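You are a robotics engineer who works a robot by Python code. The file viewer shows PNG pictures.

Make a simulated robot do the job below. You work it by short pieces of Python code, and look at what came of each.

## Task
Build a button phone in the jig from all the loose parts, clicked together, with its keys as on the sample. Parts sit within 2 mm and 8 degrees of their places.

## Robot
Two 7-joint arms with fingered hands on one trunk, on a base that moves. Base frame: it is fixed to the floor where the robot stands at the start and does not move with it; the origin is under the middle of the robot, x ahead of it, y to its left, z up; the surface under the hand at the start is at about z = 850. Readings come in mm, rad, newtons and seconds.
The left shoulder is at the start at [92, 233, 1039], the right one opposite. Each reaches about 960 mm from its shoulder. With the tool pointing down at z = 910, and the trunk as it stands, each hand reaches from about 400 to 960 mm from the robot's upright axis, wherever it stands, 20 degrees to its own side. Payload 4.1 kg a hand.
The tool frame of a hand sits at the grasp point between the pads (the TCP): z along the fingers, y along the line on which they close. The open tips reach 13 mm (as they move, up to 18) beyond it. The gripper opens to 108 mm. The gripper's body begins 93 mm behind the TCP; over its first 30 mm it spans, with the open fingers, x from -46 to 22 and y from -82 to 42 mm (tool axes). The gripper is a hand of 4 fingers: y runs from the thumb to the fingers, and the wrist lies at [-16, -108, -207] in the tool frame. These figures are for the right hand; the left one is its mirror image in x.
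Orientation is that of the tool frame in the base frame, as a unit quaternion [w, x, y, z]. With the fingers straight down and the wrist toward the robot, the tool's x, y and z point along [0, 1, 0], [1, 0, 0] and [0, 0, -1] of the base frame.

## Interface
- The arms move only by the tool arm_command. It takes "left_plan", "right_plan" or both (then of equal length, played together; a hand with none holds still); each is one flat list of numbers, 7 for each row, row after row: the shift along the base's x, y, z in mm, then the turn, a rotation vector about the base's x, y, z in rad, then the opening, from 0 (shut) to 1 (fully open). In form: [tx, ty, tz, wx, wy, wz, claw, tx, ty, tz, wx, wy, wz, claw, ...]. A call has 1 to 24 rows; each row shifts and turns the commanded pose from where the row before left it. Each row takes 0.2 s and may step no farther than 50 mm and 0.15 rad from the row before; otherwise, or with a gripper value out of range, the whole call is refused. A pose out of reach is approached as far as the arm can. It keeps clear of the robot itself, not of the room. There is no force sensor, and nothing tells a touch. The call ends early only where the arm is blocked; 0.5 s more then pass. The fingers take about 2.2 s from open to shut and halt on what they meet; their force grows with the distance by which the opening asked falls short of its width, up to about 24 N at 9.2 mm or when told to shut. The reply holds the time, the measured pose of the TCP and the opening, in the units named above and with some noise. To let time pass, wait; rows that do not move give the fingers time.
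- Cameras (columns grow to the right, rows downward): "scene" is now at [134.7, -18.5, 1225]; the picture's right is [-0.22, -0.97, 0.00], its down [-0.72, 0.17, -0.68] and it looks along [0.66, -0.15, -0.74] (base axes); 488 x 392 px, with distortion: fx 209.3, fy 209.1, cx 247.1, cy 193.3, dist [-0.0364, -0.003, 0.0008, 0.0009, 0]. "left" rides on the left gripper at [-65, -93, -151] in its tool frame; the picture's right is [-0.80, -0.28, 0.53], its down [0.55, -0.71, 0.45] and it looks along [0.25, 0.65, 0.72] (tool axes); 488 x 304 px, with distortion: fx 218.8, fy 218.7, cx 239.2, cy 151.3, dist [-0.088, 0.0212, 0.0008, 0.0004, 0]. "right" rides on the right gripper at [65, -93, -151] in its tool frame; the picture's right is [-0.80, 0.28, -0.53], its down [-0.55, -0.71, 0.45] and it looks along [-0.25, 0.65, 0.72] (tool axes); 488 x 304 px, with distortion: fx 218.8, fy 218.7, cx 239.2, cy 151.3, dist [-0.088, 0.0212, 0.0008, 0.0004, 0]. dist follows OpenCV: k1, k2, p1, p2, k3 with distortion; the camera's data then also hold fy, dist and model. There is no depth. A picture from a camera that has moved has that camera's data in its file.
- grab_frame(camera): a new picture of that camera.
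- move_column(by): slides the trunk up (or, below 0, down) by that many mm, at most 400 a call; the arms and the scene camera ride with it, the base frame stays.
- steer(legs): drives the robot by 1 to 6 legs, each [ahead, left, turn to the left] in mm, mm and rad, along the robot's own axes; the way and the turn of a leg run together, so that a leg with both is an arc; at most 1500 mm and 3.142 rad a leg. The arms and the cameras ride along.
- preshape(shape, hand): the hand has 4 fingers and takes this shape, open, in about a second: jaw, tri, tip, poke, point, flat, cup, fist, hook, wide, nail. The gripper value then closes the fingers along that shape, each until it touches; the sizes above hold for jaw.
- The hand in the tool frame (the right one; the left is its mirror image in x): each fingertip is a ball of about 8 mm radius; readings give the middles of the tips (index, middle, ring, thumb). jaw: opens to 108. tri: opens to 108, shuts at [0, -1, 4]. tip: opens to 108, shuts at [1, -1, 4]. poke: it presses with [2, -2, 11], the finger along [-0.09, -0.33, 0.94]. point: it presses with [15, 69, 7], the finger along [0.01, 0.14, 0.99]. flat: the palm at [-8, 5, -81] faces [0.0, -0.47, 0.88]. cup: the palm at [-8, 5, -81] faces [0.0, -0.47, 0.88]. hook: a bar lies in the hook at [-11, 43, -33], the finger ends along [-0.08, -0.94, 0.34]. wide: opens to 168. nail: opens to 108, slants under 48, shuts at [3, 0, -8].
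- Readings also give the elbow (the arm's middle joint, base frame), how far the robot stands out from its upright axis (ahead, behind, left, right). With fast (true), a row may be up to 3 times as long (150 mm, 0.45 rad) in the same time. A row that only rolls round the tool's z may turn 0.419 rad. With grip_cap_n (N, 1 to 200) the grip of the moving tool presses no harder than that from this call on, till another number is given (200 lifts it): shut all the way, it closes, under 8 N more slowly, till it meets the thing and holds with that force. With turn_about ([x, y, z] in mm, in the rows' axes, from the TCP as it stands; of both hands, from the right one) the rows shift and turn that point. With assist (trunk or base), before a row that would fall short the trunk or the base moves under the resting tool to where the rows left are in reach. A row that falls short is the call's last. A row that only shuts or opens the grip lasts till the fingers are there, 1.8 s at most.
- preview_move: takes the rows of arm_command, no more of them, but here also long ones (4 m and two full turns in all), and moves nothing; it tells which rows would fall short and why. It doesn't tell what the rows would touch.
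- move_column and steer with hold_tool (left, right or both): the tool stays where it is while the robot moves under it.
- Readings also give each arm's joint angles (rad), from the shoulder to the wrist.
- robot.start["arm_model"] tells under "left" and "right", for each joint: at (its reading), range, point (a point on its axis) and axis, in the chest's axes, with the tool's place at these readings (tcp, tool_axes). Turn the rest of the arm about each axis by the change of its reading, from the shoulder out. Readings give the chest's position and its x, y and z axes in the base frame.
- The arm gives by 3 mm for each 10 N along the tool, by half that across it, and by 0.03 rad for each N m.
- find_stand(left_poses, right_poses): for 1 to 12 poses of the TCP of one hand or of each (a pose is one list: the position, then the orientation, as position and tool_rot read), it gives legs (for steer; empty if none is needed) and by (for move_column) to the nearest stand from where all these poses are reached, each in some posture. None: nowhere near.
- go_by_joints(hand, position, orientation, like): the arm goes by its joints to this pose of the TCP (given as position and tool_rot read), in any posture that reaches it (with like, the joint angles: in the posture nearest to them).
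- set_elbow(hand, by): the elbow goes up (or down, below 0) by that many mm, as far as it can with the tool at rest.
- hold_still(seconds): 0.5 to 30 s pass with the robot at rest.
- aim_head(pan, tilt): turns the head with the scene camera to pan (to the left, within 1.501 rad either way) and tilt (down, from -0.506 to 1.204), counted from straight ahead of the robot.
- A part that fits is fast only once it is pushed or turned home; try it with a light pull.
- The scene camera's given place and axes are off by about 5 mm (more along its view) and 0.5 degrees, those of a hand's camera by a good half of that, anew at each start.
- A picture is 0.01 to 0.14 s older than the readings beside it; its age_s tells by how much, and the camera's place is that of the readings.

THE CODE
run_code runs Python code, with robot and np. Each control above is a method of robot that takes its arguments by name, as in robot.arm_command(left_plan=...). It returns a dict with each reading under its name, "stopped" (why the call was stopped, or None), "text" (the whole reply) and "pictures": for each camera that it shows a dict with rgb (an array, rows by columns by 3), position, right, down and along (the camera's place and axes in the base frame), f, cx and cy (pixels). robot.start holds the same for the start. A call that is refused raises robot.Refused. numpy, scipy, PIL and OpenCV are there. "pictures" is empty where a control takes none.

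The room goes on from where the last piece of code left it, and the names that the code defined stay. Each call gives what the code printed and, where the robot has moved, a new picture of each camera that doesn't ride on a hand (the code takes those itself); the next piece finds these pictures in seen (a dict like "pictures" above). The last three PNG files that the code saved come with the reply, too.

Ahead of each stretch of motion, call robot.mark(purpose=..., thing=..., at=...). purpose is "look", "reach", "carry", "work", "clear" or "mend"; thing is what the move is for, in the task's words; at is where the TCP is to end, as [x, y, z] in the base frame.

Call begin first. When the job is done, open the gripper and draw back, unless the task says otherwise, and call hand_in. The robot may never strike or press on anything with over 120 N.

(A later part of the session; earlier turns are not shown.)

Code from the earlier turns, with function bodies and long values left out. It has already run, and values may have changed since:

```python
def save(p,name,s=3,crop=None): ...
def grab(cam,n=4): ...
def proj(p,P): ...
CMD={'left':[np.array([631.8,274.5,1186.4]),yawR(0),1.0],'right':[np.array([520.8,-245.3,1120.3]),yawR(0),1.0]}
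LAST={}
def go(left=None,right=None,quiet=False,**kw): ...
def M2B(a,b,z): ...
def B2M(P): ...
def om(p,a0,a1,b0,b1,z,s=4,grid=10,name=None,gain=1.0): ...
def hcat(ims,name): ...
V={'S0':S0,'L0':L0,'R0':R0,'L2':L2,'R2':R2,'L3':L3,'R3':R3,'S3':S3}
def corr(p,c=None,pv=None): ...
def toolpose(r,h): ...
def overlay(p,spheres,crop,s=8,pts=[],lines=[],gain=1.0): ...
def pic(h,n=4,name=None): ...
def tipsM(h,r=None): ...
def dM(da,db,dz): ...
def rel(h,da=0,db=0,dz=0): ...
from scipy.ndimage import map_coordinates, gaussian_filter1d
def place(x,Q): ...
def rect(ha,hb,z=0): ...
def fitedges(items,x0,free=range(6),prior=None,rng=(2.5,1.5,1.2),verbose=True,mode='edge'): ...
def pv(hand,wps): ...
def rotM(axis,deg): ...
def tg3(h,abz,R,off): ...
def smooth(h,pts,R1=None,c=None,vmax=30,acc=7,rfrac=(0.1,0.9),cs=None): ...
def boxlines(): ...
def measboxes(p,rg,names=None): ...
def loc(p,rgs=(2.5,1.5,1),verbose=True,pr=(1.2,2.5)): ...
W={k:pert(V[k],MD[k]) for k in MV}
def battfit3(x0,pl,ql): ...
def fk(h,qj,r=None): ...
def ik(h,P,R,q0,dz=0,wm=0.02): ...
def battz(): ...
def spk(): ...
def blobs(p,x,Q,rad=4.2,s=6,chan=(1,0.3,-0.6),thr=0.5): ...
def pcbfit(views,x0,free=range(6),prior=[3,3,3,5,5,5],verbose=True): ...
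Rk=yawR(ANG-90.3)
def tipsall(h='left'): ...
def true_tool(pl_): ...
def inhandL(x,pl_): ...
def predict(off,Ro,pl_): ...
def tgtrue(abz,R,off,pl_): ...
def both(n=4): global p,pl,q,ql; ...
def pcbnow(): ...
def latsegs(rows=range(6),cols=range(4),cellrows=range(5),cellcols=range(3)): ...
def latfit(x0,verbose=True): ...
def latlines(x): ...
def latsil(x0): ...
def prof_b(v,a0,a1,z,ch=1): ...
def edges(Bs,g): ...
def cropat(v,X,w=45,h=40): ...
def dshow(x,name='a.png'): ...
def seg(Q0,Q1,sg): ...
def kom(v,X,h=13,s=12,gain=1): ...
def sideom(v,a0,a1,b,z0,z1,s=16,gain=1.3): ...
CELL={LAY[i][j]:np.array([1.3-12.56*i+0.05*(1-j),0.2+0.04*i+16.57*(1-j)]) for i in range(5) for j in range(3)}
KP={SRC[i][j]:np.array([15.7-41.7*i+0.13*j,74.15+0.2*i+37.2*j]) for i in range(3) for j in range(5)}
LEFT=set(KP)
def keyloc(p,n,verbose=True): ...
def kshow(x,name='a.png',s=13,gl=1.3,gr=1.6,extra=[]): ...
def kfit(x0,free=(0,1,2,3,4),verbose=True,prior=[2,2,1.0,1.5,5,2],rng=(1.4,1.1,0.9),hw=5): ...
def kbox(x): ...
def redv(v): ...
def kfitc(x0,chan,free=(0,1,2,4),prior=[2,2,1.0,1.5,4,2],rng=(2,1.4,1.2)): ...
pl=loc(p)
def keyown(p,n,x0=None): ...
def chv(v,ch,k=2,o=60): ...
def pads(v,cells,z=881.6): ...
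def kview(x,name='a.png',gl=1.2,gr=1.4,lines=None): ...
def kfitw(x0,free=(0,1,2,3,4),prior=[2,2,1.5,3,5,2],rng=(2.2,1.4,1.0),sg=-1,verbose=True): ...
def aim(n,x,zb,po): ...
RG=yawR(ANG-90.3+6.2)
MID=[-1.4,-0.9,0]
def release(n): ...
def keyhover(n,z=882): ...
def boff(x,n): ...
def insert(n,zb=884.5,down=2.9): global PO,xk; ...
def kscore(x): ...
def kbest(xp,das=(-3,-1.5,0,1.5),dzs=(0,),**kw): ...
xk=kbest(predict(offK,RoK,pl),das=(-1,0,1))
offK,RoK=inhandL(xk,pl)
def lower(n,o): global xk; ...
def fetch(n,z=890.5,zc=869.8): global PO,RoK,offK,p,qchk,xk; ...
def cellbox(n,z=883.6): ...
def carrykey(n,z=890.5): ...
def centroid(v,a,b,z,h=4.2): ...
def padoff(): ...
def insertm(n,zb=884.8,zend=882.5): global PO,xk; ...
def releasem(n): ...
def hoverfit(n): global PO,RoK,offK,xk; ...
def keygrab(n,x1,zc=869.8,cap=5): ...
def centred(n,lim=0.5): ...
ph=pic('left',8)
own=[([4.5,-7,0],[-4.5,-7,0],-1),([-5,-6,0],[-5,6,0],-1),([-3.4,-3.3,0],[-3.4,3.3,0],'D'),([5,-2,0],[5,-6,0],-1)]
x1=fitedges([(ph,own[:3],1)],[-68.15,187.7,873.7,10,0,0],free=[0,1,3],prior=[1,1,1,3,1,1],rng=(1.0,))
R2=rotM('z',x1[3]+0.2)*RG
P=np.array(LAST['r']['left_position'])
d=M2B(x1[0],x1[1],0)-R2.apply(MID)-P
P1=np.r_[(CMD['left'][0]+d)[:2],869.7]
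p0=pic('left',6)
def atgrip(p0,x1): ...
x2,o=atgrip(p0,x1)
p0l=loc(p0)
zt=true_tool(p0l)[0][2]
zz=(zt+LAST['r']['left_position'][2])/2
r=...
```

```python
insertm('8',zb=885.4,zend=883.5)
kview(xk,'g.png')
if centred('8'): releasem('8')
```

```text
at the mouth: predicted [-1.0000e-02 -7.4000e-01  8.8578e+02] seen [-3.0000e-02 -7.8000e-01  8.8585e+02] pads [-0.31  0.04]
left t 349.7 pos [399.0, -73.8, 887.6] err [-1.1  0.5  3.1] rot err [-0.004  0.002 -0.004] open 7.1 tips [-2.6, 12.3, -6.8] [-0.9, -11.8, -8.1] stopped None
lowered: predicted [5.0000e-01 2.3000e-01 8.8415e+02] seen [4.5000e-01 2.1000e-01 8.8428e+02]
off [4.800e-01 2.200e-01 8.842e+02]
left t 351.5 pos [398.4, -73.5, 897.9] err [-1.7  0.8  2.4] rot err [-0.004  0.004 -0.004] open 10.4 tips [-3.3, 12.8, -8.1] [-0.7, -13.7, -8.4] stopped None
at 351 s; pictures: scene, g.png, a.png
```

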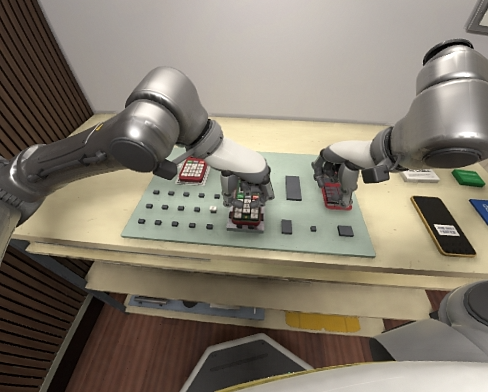

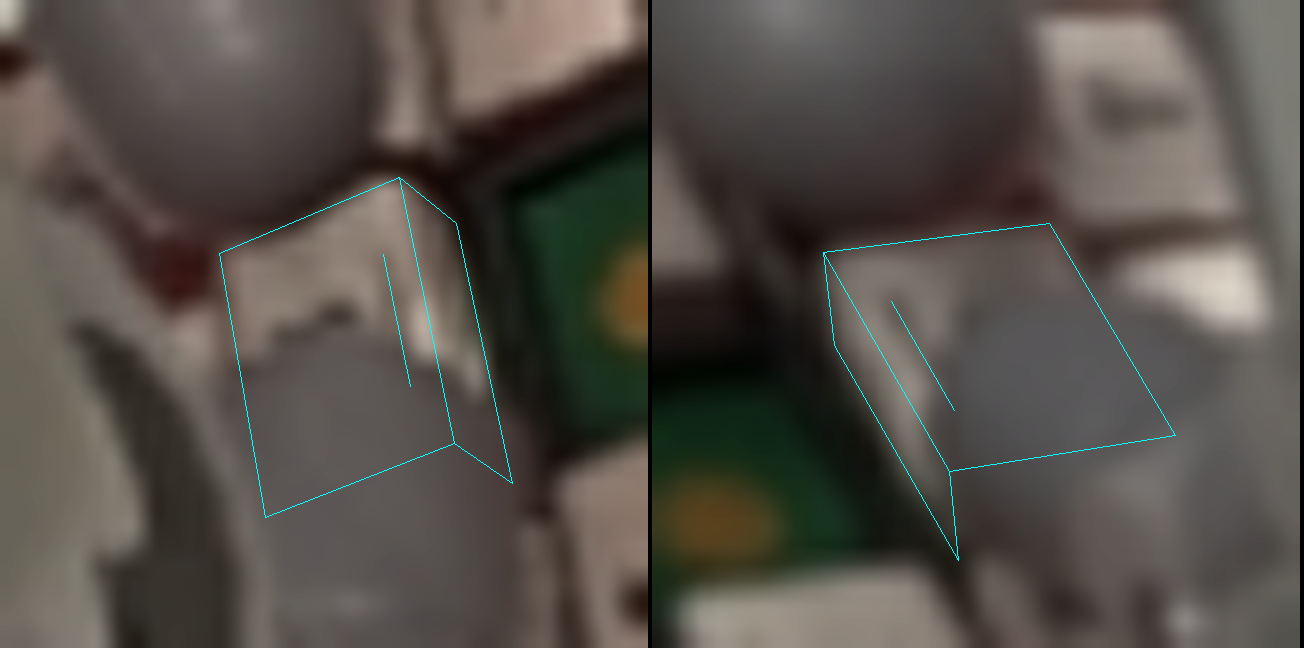

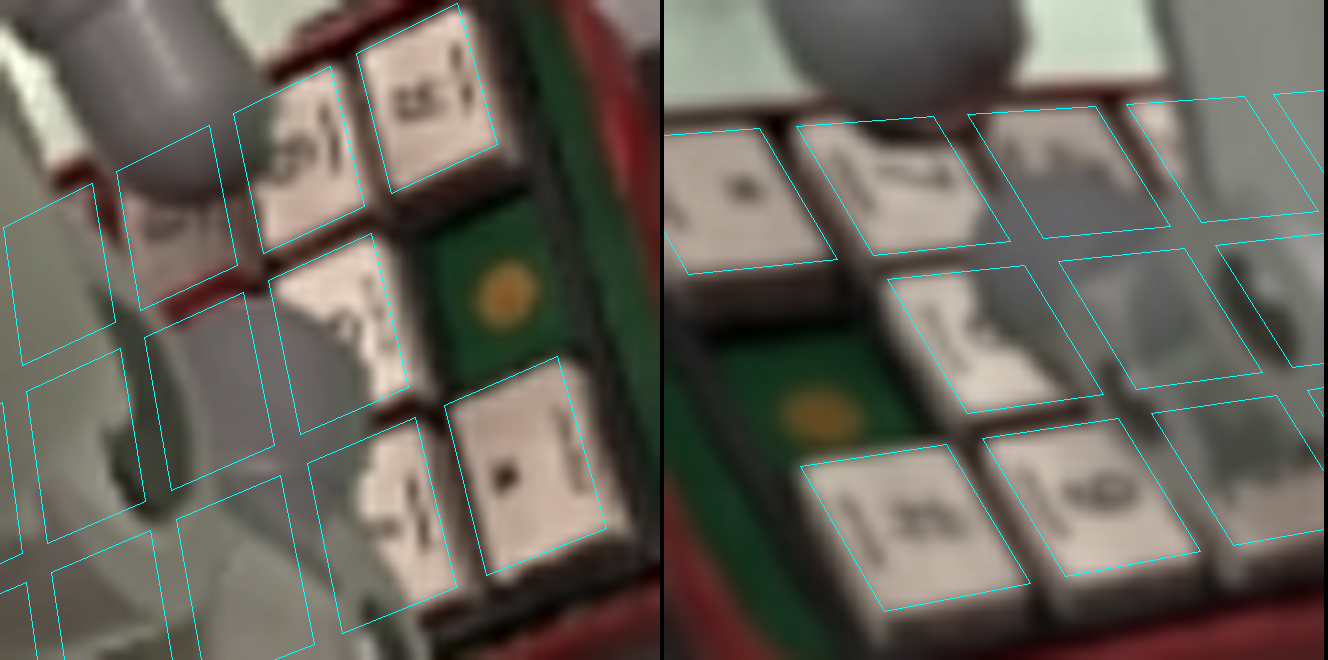

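```python
def keygrab(n,x1,zc=869.8,cap=5):
    P=np.array(LAST['r']['left_position']); d=M2B(x1[0],x1[1],0)-RG.apply(MID)-P
    P1=np.r_[(CMD['left'][0]+d)[:2],zc]
    r0=go(left=[(P1+[0,0,4],None,None,8),(P1,None,None,2)])
    p0=pic('left',6); x2,o=atgrip(p0,x1); zz=(true_tool(loc(p0))[0][2]+r0['left_position'][2])/2; print('height',round(zz,1))
    e=o[:2]-[-1.1,-1.0]
    if abs(e[0])>1.2 or zz>871.5:
        go(left=[(CMD['left'][0]+RG.apply([e[0],0,0])+[0,0,min(0,871.2-zz)],None,None)])
    go(left=[(None,None,0),(None,None,0)],grip_cap_n=cap,quiet=True)
    p1=pic('left',4); r1=LAST['r']; T=np.array(r1['left_fingertips'])
    if not(2.5<r1['left_opening']<9 and T[0,1]-T[3,1]>20): return 0
    robot.mark(purpose='carry',thing='key '+n,at=M2B(CELL[n][0]+1.5,CELL[n][1]-1,887).tolist())
    go(left=[(rel('left',0,0,4),None,None,4),(rel('left',0,0,12),None,None,8)])
    p2=pic('left',4); r2=LAST['r']
    hcat([overlay(v,[],[228,170,262,204],9,gain=1.3) for v in(p0,p1,p2)],'g.png')
    return r2['left_opening']
PO=np.array([-0.4,0.07])
ok=fetch('0',z=891.5,zc=869.8);print(ok)
kview(xk,gl=1.5,gr=1.8)
```

```text
left t 353.1 pos [433.1, -6.8, 884.0] err [ 0.9 -0.   3. ] rot err [ 0.002 -0.002 -0.002] open 15.1 tips [-2.1, 15.4, -8.5] [-1.3, -14.5, -9.5] stopped None
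edge fit [-2.613e+01  7.365e+01  8.737e+02 -2.000e-01  0.000e+00  0.000e+00] n [7] med px [0.05]
left t 354.1 pos [428.0, -7.8, 871.6] err [-1.7 -0.5  1.8] rot err [ 0.002 -0.    -0.002] open 15.1 tips [-2.1, 15.4, -8.5] [-1.3, -14.5, -9.5] stopped None
between the nails [ 1.68 -0.95 -2.1 ] score 138
left loc [0.1, 0.7, -0.8, -0.3, 0.2, 2.1] n 151 med 0.1 shift at jig [-0.23  1.63]
height 871.2
left t 354.7 pos [430.8, -7.1, 871.2] err [-1.6  0.8  1.4] rot err [ 0.002 -0.002 -0.002] open 15.1 tips [-2.1, 15.4, -8.5] [-1.3, -14.5, -9.5] stopped None
odd grip 0
False
at 356 s; pictures: scene, c.png, a.png
```

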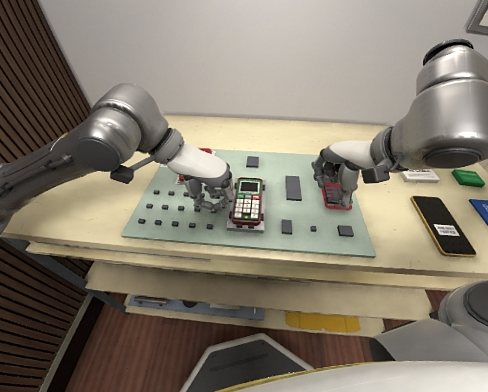

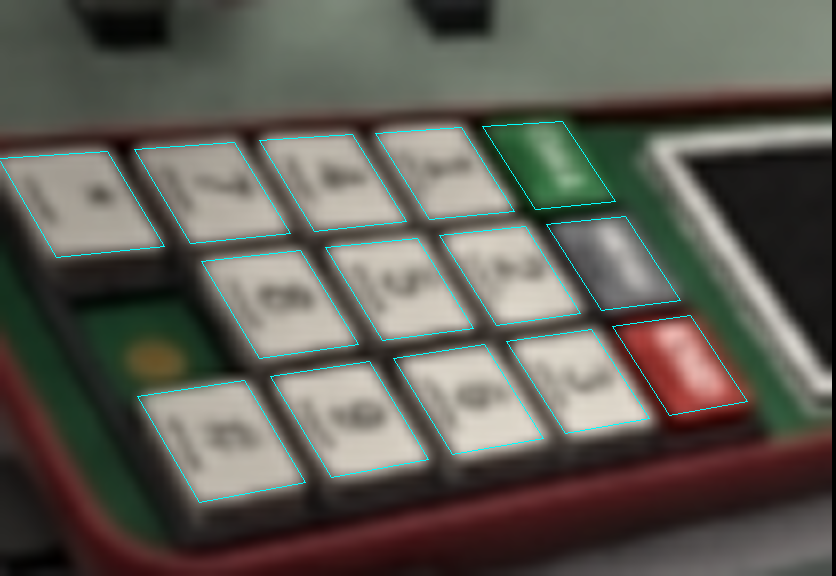

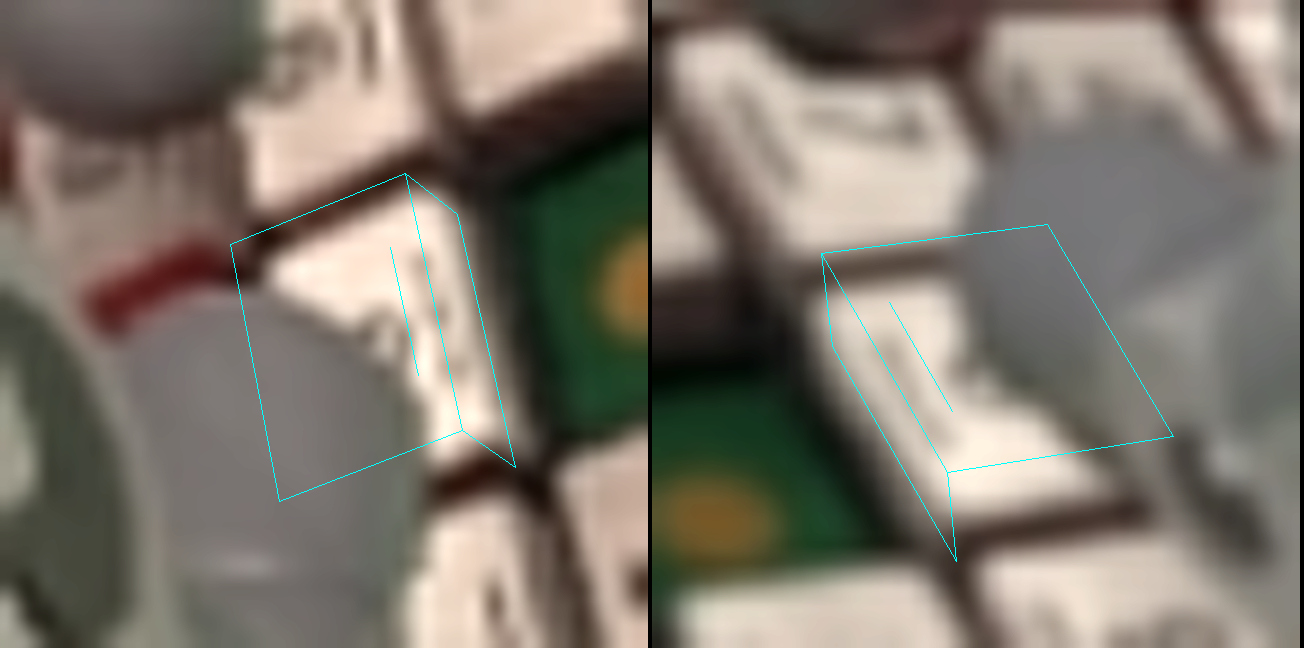

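```python
r=LAST['r'];print(r['left_opening'],r['left_fingertips'],r['left_position'])
p=pic('left',6);q=pic('right',6);ql=loc(q,verbose=False)
x0=np.array([*KP['0'],873.7,-0.2,0,0])
hcat([overlay(p,[],[215,155,285,225],9,lines=kbox(x0),gain=1.3),overlay(ql,[],cropat(ql,x0,30,34),10,lines=kbox(x0),gain=1.4)],'a.png')
```

```text
1.7 [[-4.3, 6.9, -8.0], [9.3, -4.7, -56.3], [26.8, -8.0, -64.8], [-2.3, -7.9, -9.8]] [430.5, -7.3, 871.5]
at 356 s; pictures: a.png
```

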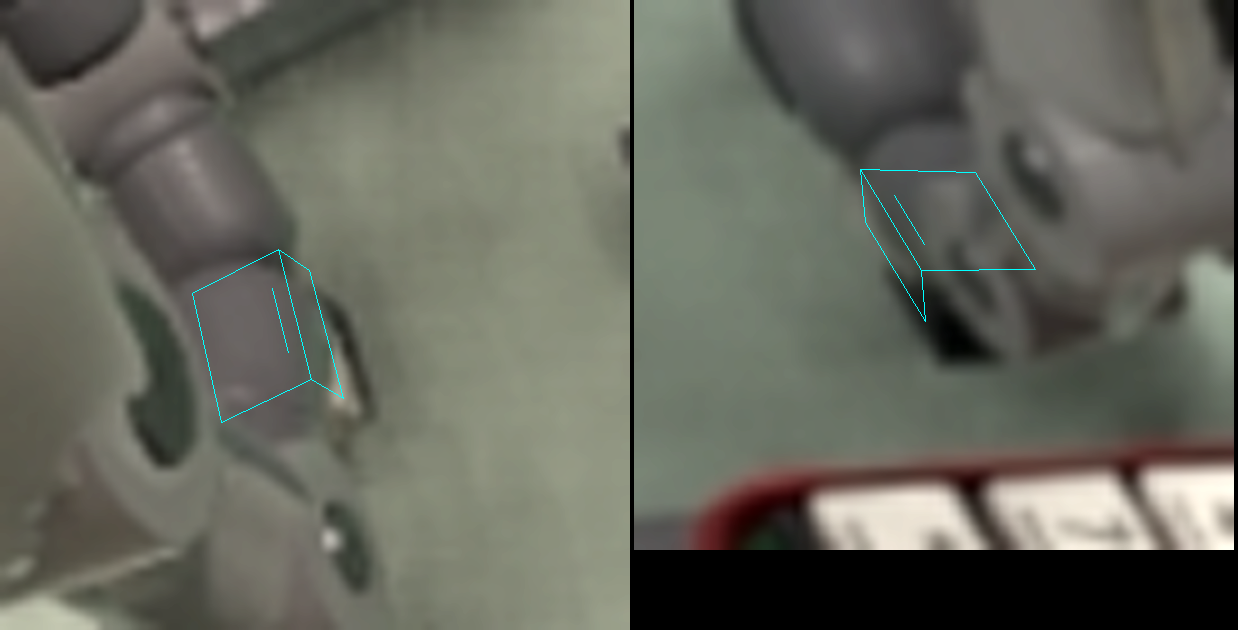

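```python
robot.mark(purpose='mend',thing='key 0',at=M2B(-25,78,870.5).tolist())
go(left=[(rel('left',0,0,4),None,None,4),(rel('left',0,3,11),None,17/108,4),(None,None,None),(None,None,None)],grip_cap_n=30)
ph=pic('left',8);ql=loc(pic('right',6),verbose=False)
hcat([overlay(ph,[],[225,165,285,225],8,lines=kbox(x0)),om(ph,-40,-10,60,94,873.7,s=14,grid=5,gain=1.2),om(ql,-40,-10,60,94,873.7,s=14,grid=5,gain=1.2)],'a.png')
```

```text
left t 357.6 pos [433.7, -4.3, 883.1] err [0.4 0.7 2.3] rot err [ 0.002 -0.002 -0.002] open 16.2 tips [-1.7, 16.9, -6.9] [-1.1, -16.8, -9.2] stopped None
at 358 s; pictures: scene, a.png
```

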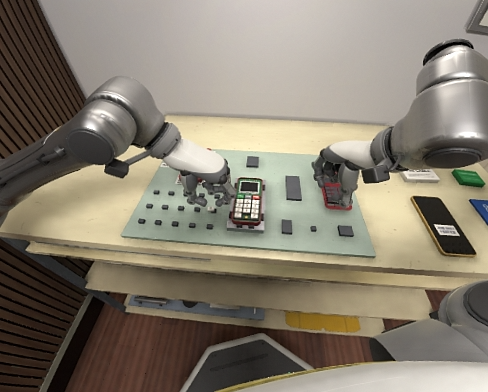

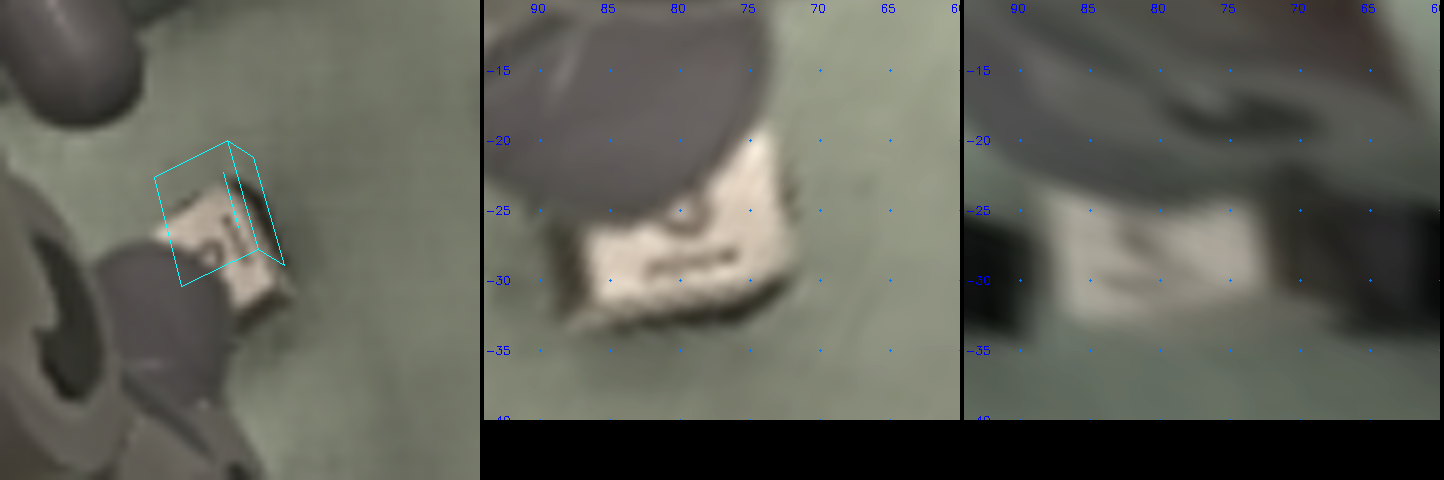

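```python
x1=fitedges([(ph,own[:3],1)],[-25.45,79.6,873.7,9,0,0],free=[0,1,3],prior=[1,1,1,3,1,1],rng=(1.0,))
R2=rotM('z',x1[3]+0.2)*RG
P=np.array(LAST['r']['left_position']); d=M2B(x1[0],x1[1],0)-R2.apply(MID)-P
P1=np.r_[(CMD['left'][0]+d)[:2],869.0]+dM(0.8,-0.3,0)
go(left=[(P1+[0,0,9],R2,None,8),(P1+[0,0,4],None,None,8),(P1,None,None,2)])
p0=pic('left',6)
x2,o=atgrip(p0,x1);print(true_tool(loc(p0))[0][2])
hcat([overlay(p0,[],[225,165,275,215],11,lines=kbox(x2))],'a.png')
```

```text
edge fit [-25.6   79.84 873.7    8.37   0.     0.  ] n [16] med px [0.1]
left t 358.9 pos [432.0, -2.5, 870.7] err [-1.4  0.2  1.7] rot err [0.004 0.002 0.001] open 16.3 tips [-1.7, 16.9, -6.9] [-1.1, -16.8, -9.2] stopped None
between the nails [-2.08 -1.97 -2.99] score 152
left loc [0.2, -0.4, -0.4, -0.5, 0.4, 2.3] n 153 med 0.1 shift at jig [0.4  0.19]
870.310614032786
at 359 s; pictures: scene, a.png
```

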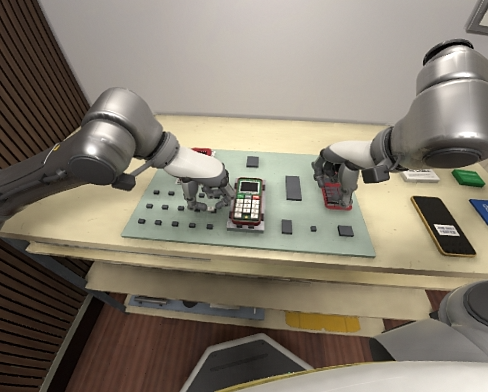

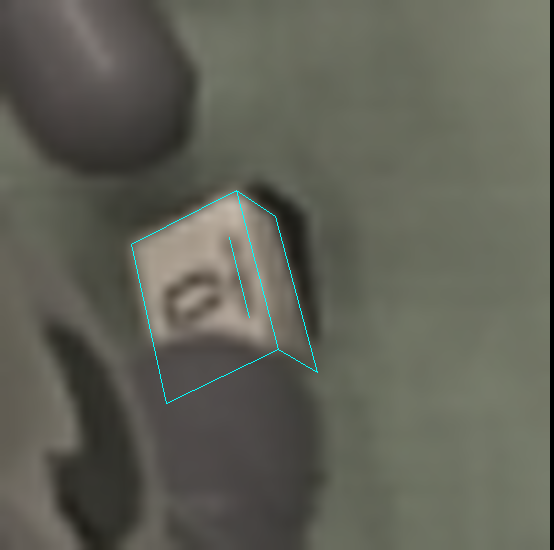

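```python
r=go(left=[(None,None,0),(None,None,0)],grip_cap_n=5)
if 3<r['left_opening']<9:
    robot.mark(purpose='carry',thing='key 0',at=M2B(CELL['0'][0]+1,CELL['0'][1]-1,887).tolist())
    r=go(left=[(rel('left',0,0,4),None,None,4),(rel('left',0,0,12),None,None,8)])
    if r['left_opening']>2.2:
        LEFT.discard('0');carrykey('0',891.5);hoverfit('0')
        kview(xk,gl=1.6,gr=1.9)
        L=cellbox('0')+[place([*(CELL[c]+PO),887.6,-0.2,0,0],rect(5,7)) for c in '*#']
        hcat([overlay(v,[],cropat(v,[-50,0,884],34,34),9,lines=L,gain=g) for v,g in((pl,1.9),(ql,2.2))],'b.png')
```

```text
left t 360.4 pos [431.8, -2.4, 871.2] err [-1.6  0.3  2.2] rot err [0.004 0.002 0.001] open 4.3 tips [-2.2, 12.6, -6.9] [-2.8, -11.7, -7.6] stopped None
left t 361.2 pos [430.5, -2.3, 883.8] err [-2.9  0.4  2.8] rot err [ 0.004 -0.     0.001] open 3.1 tips [-2.2, 12.6, -6.9] [-1.0, -11.9, -7.9] stopped None
left t 363.3 pos [386.5, -69.9, 891.4] err [-1.5  0.3  0.9] rot err [-0.002  0.004  0.   ] open 4.2 tips [-2.2, 12.6, -6.9] [-1.0, -11.9, -7.9] stopped None
fits [(1334, [-49.7, 0.5, 894.3, -0.7, -0.1]), (1332, [-49.7, 0.5, 894.3, -0.7, -0.1]), (1332, [-49.7, 0.4, 894.3, -0.7, 0.0])]
in hand [-2.04 -1.11 -2.62] pads [-0.4   0.07] bottom off [-3.1000e-01  2.0000e-02  8.8827e+02] score 1334
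at 363 s; pictures: scene, a.png, b.png
```

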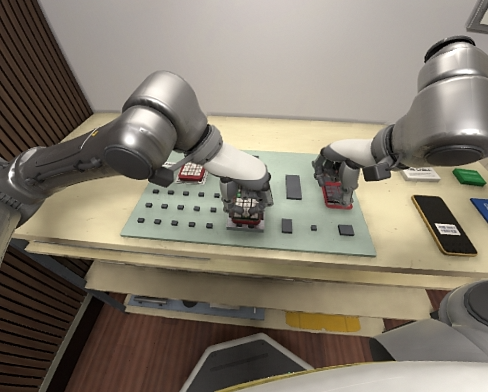

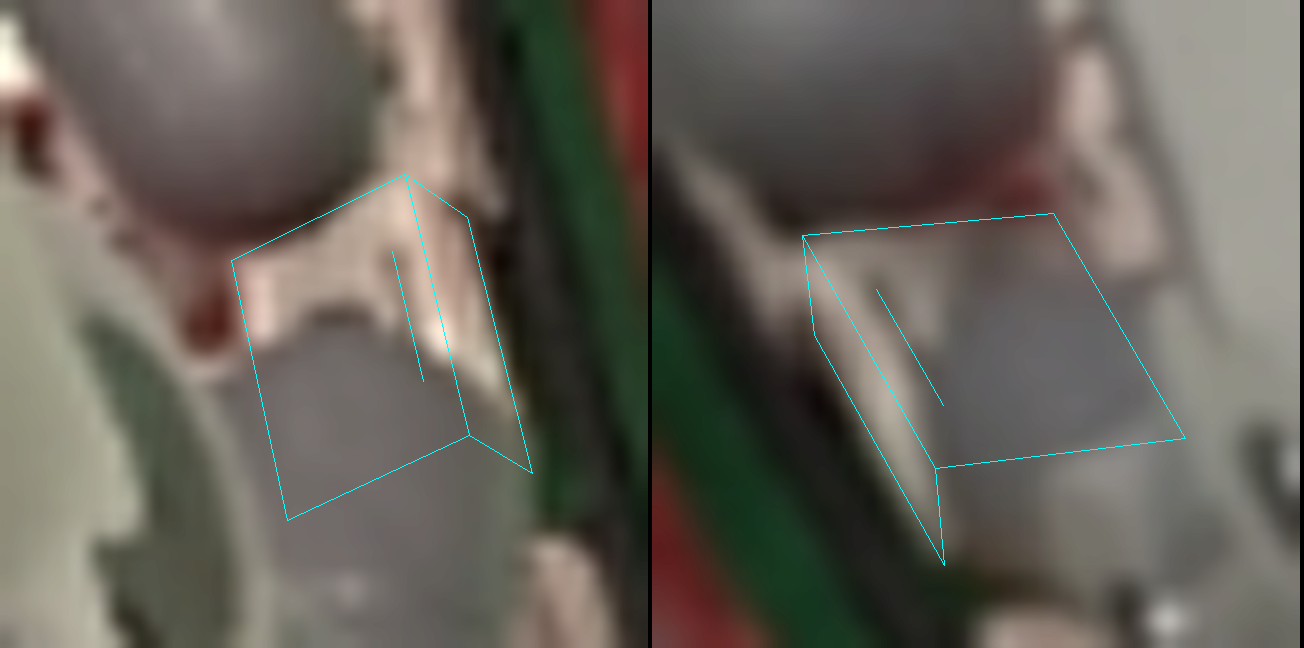

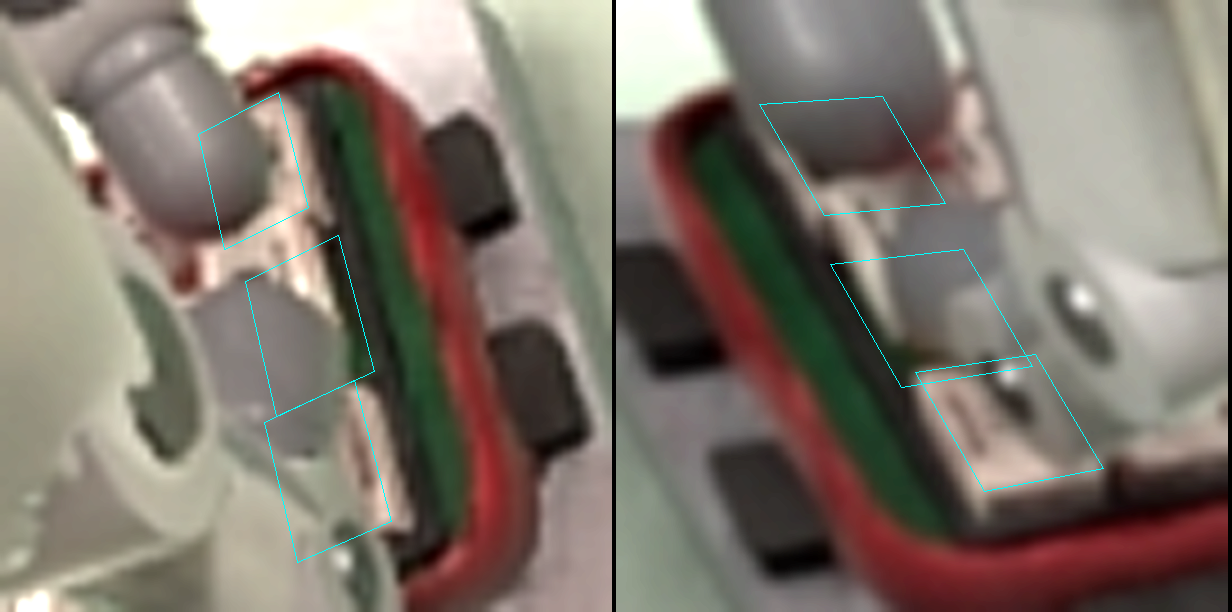

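```python
insertm('0',zb=885.0,zend=883.1)
kview(xk,'g.png',gl=1.6,gr=1.9)
if centred('0'): releasem('0')
```

```text
at the mouth: predicted [5.0000e-02 6.0000e-02 8.8564e+02] seen [9.000e-02 6.000e-02 8.853e+02] pads [-0.4   0.07]
left t 365.7 pos [387.0, -70.0, 888.3] err [-1.2  0.3  3.5] rot err [-0.004  0.004  0.002] open 5.0 tips [-3.1, 9.9, -6.8] [-1.0, -11.9, -7.9] stopped None
lowered: predicted [-6.0000e-01 -1.9000e-01  8.8436e+02] seen [-6.5000e-01  1.9000e-01  8.8453e+02]
off [-6.2000e-01 -4.0000e-02  8.8443e+02]
at 366 s; pictures: scene, a.png, g.png
```

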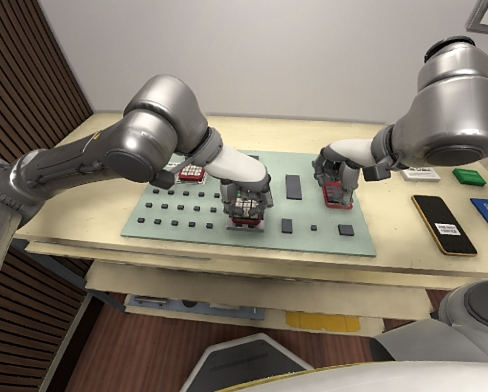

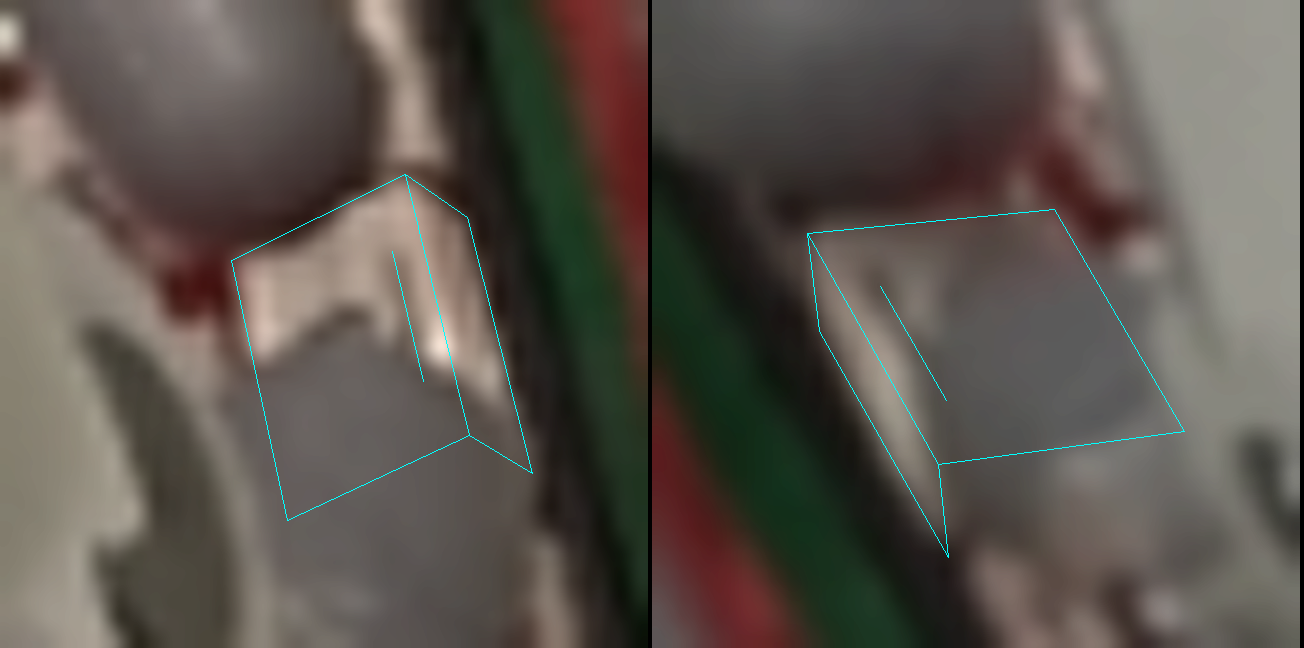

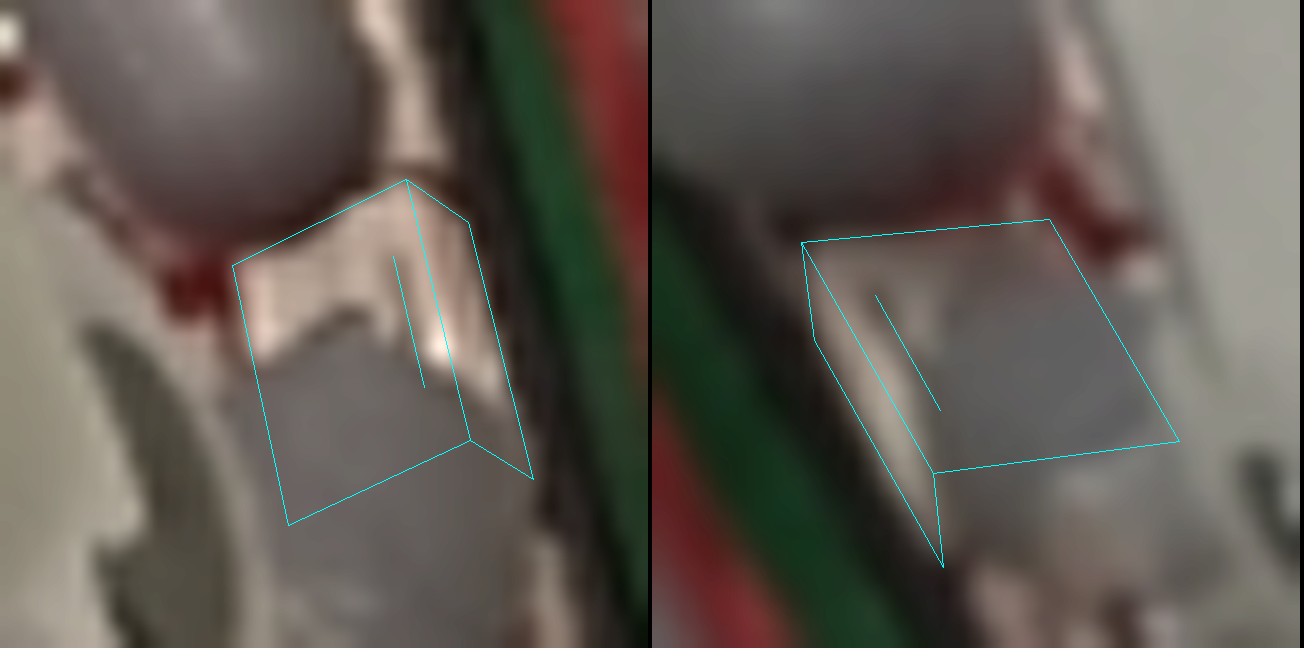

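```python
go(left=[(rel('left',0.6,0,1.3),None,None)])
both(8);xk=kfitw(predict(offK,RoK,pl),rng=(1.2,1.0),free=(0,1,2))
if centred('0'): releasem('0')
```

```text
left t 366.6 pos [387.5, -70.5, 888.7] err [-1.3 -0.   2.6] rot err [-0.002  0.004  0.002] open 4.7 tips [-2.3, 11.1, -7.3] [-1.0, -11.9, -7.9] stopped None
edge fit [-4.8830e+01  9.1000e-01  8.9083e+02 -6.3000e-01 -1.1000e-01 -2.8000e-01] n [14, 17] med px [0.07, 0.12]
off [5.3000e-01 3.6000e-01 8.8483e+02]
at 367 s; pictures: scene
```

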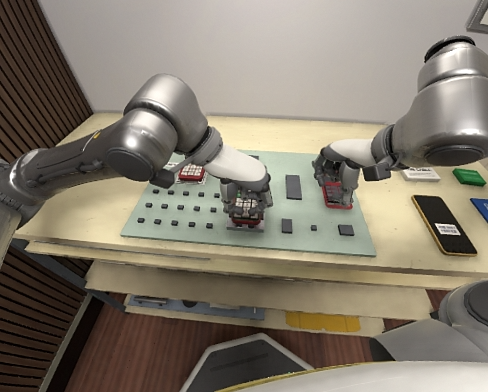

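```python
go(left=[(rel('left',-0.3,-0.2,-0.7),None,None)])
both(8);xk=kfitw(predict(offK,RoK,pl),rng=(1.2,1.0),free=(0,1,2))
if centred('0',0.55): releasem('0')
```

```text
left t 367.6 pos [386.4, -69.6, 888.9] err [-2.1  1.   3.5] rot err [-0.002  0.004  0.002] open 4.7 tips [-2.3, 11.1, -7.3] [-1.0, -11.9, -7.9] stopped None
edge fit [-4.9510e+01  5.6000e-01  8.9058e+02 -6.4000e-01 -1.0000e-01 -3.1000e-01] n [14, 17] med px [0.05, 0.19]
off [-1.5000e-01 -0.0000e+00  8.8459e+02]
left t 369.9 pos [388.3, -70.1, 898.8] err [-0.2  0.5  2.4] rot err [-0.002  0.004  0.002] open 11.3 tips [-1.8, 13.8, -7.3] [-0.8, -13.5, -9.0] stopped None
at 370 s; pictures: scene, a.png
```

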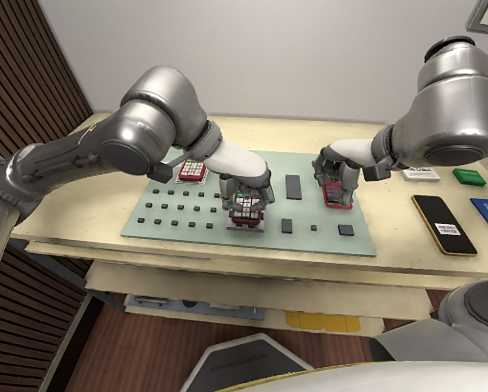

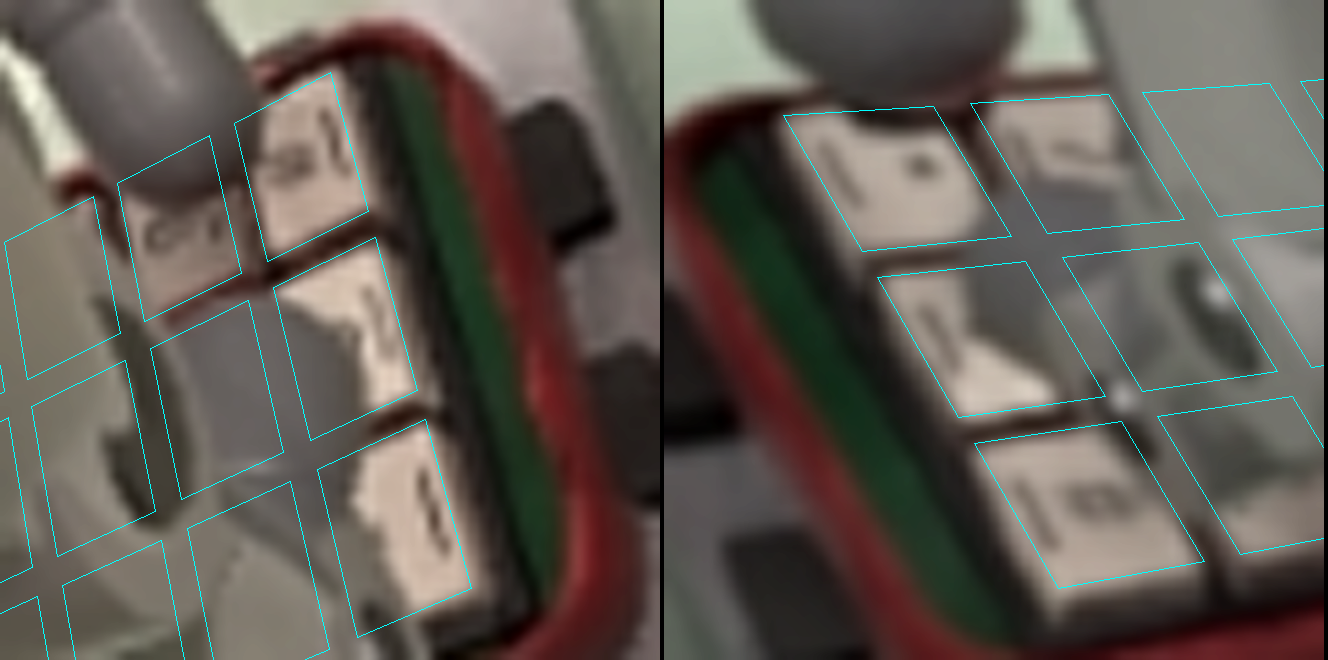

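```python
ims=[om(v,-15,135,-243,-163,870,s=5,gain=1.3) for v in (W['L7'],W['R2'],V['R2'])]
hcat(ims,'a.png')
save(q,'r.png',2)
S=corr(grab('scene',8))
hcat([overlay(W['L7'],[],cropat(W['L7'],[61,-203,868],50,45),7,gain=1.2),overlay(ql,[],cropat(ql,[30,-200,868],60,55),6,gain=1.4)],'b.png')
for k in W: print(k,np.round(B2M(W[k]['position'])))
```

```text
L6 [ -83.   93. 1060.]
L7 [  26.   90. 1043.]
R7 [-102. -154. 1055.]
R2 [ -40.  -19. 1149.]
L2 [ -70.  298. 1182.]
L3 [ -18.  319. 1078.]
L4 [ -16.  313. 1021.]
L10 [ -15.   88. 1070.]
R10 [-102. -154. 1055.]
L11 [  84.  101. 1058.]
R11 [-103. -153. 1056.]
L12 [ -73.  101. 1063.]
R12 [-102. -153. 1056.]
Lk0 [ -62.   80. 1045.]
Rk0 [-103. -153. 1056.]
Lk1 [ -60.   80. 1038.]
Rk1 [-103. -153. 1056.]
Rk2 [-103. -153. 1056.]
Lc0 [ -62.  111. 1045.]
Rc0 [-102. -153. 1056.]
at 370 s; pictures: a.png, r.png, b.png
```

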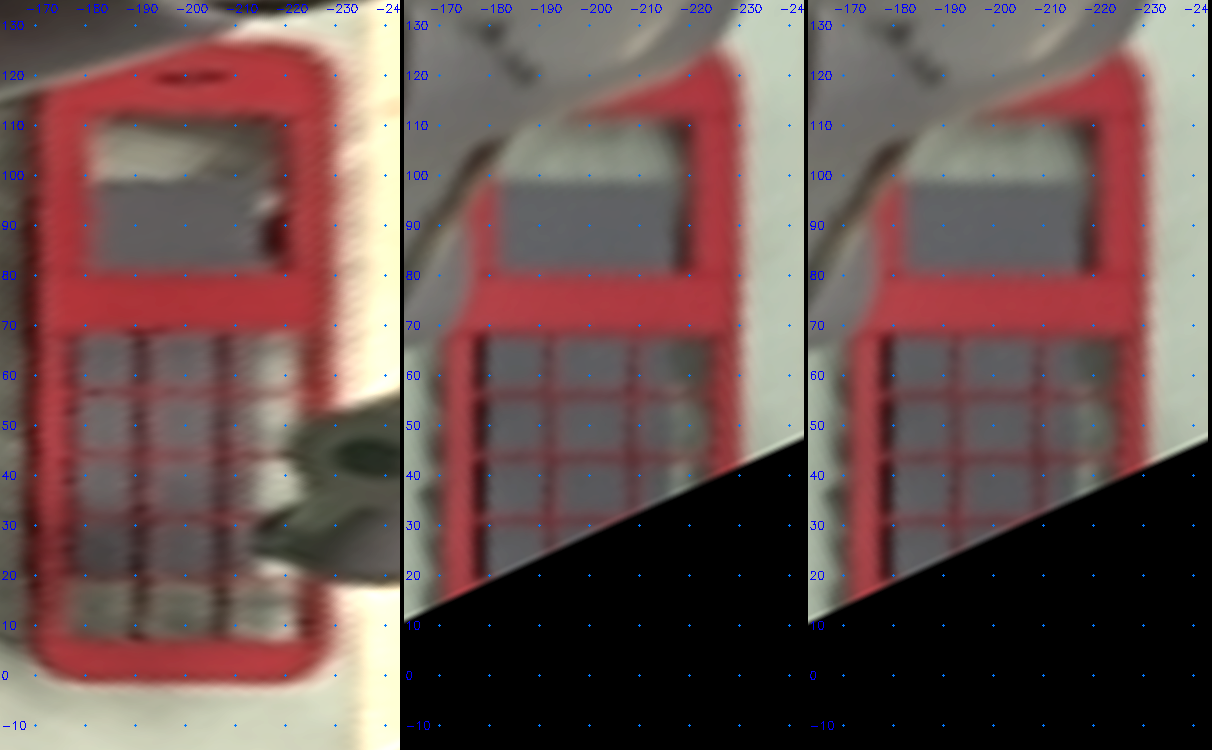

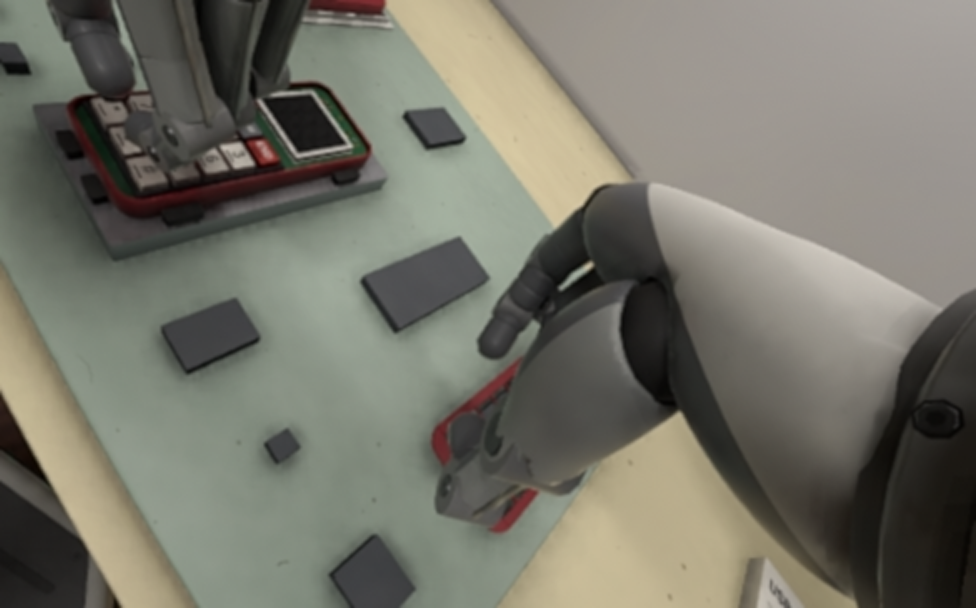

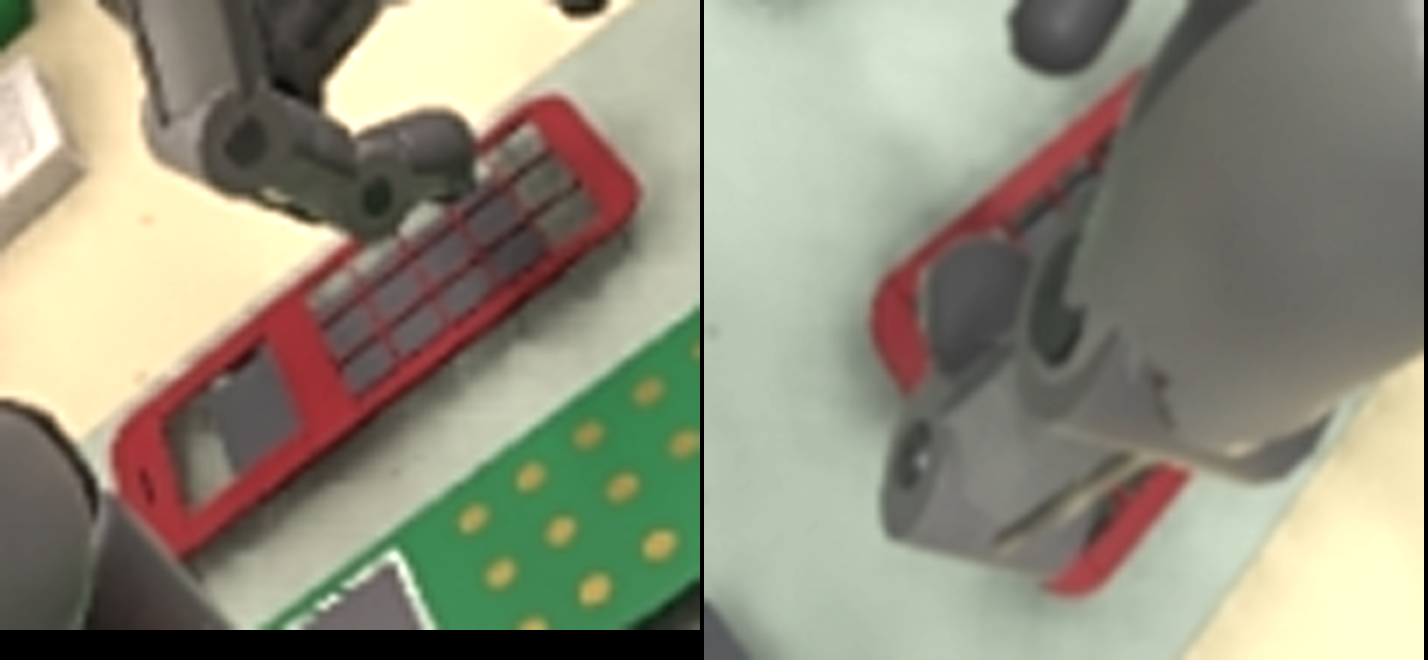

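```python
RIGHT_OBS=[CMD['right'][0].copy(),CMD['right'][1]]
Pc=tg3('left',(62.3,-200.5,888),Rk,[1.2,-0.6,0]);P0=CMD['left'][0]
wl=smooth('left',[np.r_[P0[:2],915]+dM(8,-10,0),Pc+[0,0,26]+dM(-8,14,0),Pc],Rk,64/108,vmax=36,acc=8,cs=0.1)
Pr=M2B(-15,-345,930);Pr0=CMD['right'][0]
wr=smooth('right',[Pr0+[0,0,15]+dM(-8,-30,0),Pr],None,None,vmax=40,acc=10)
print(len(wl),len(wr));print(pv('right',[(Pr,None,None)]))
robot.mark(purpose='reach',thing='front cover',at=M2B(62,-200.5,868).tolist())
go(left=wl,right=wr,grip_cap_n=30)
p=pic('left',8);pl=loc(p);save(p,'l.png',2)
hcat([om(p,-15,135,-243,-158,870,s=6,gain=1.3)],'a.png')
print(tipsM('left'))
```

```text
11 9
every row is in reach
right fingertips at the last pose, as now bent (base frame): [[335.0, -402.0, 938.0], [311.0, -419.0, 981.0], [311.0, -436.0, 990.0], [291.0, -412.0, 939.0]]
left t 372.6 pos [429.8, -294.3, 889.4] err [-1.5  0.2  2.4] rot err [-0.004  0.003 -0.003] open 64.4 tips [-0.5, 40.3, 1.2] [4.4, -39.9, -0.9] stopped None
right t 372.6 pos [313.2, -407.3, 929.6] err [-0.9  1.6 -0.4] rot err [-0.     0.003  0.005] open 29.7 tips [2.7, 21.3, -8.1] [-0.4, -22.9, -8.7] stopped None
left loc [-0.0, 0.3, 0.5, 0.4, 0.3, 0.2] n 60 med 0.09 shift at jig [-28.61  62.18]
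[[  60.1 -241.2  888.4]
 [  65.6 -161.1  890.1]]
at 373 s; pictures: scene, l.png, a.png
```

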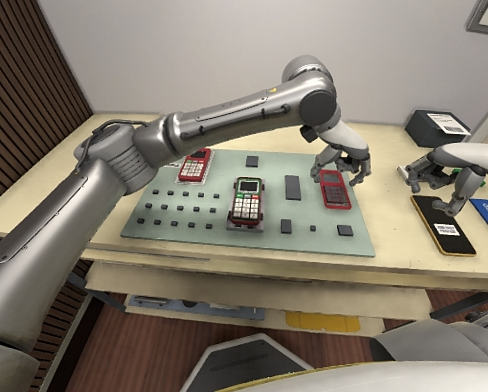

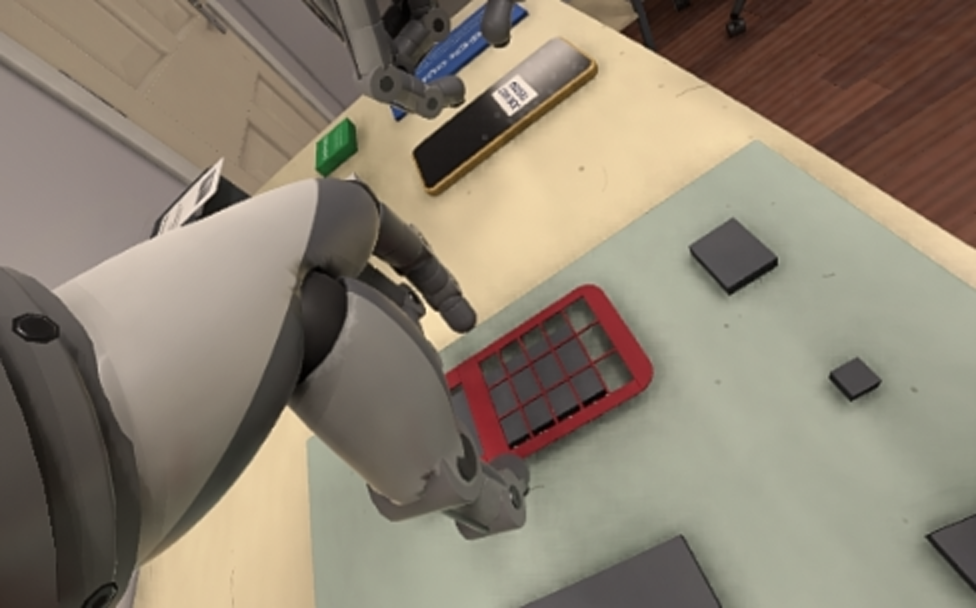

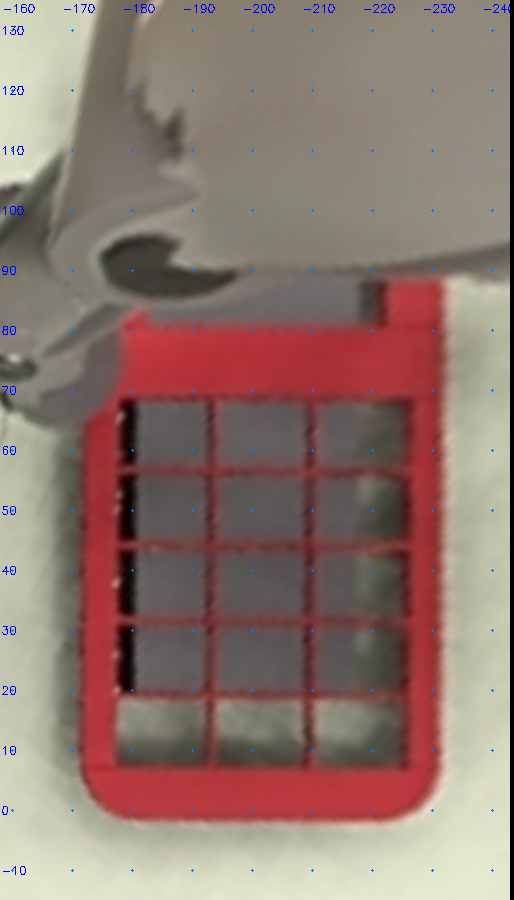

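```python
CT=1.6
def coversegs(outer=True,rows=(1,3,5,7),far=False,side='L',amax=-1):
    s=[]
    for k in rows:
        for c in (-16.57,0,16.57): s.append(([-6.28*k,c-6,-CT/2],[-6.28*k,c+6,-CT/2],'L'))
    for b in (-8.28,8.28):
        for i in range(5):
            if -12.56*i<amax+2: s.append(([-12.56*i-4.5,b,-CT/2],[-12.56*i+4.5,b,-CT/2],'L'))
    return s
def red(v):
    w=dict(v);w['chan']=[1.5,-.75,-.75];return w
xC=fitedges([(red(p),coversegs(),1)],[63,-201.5,869.5,-0.4,0,0],free=[0,1,2,3],prior=[3,3,2,3,3,3],rng=(2,1.5,1.2))
def coverlines(x):
    L=[place(x,[[-6.28*k,-24.3,0],[-6.28*k,24.3,0]]) for k in(1,3,5,7)]+[place(x,[[5.9,b,0],[-56.1,b,0]]) for b in(-8.28,8.28)]
    L+=[place(x,[[5.9,24.3,0],[5.9,-24.3,0],[-56.1,-24.3,0],[-56.1,24.3,0],[5.9,24.3,0]]),place(x,rect(64.5,29.5)),place(x,np.array(rect(15.7,20))+[33.6,0,0])]
    return L
hcat([overlay(p,[],[215,130,340,245],8,lines=coverlines(xC)),om(p,-10,95,-240,-162,xC[2],s=8,gain=1.3)],'a.png')
```

```text
edge fit [ 6.3010e+01 -2.0242e+02  8.7010e+02 -4.6000e-01  0.0000e+00  0.0000e+00] n [147] med px [0.0]
at 373 s; pictures: a.png
```

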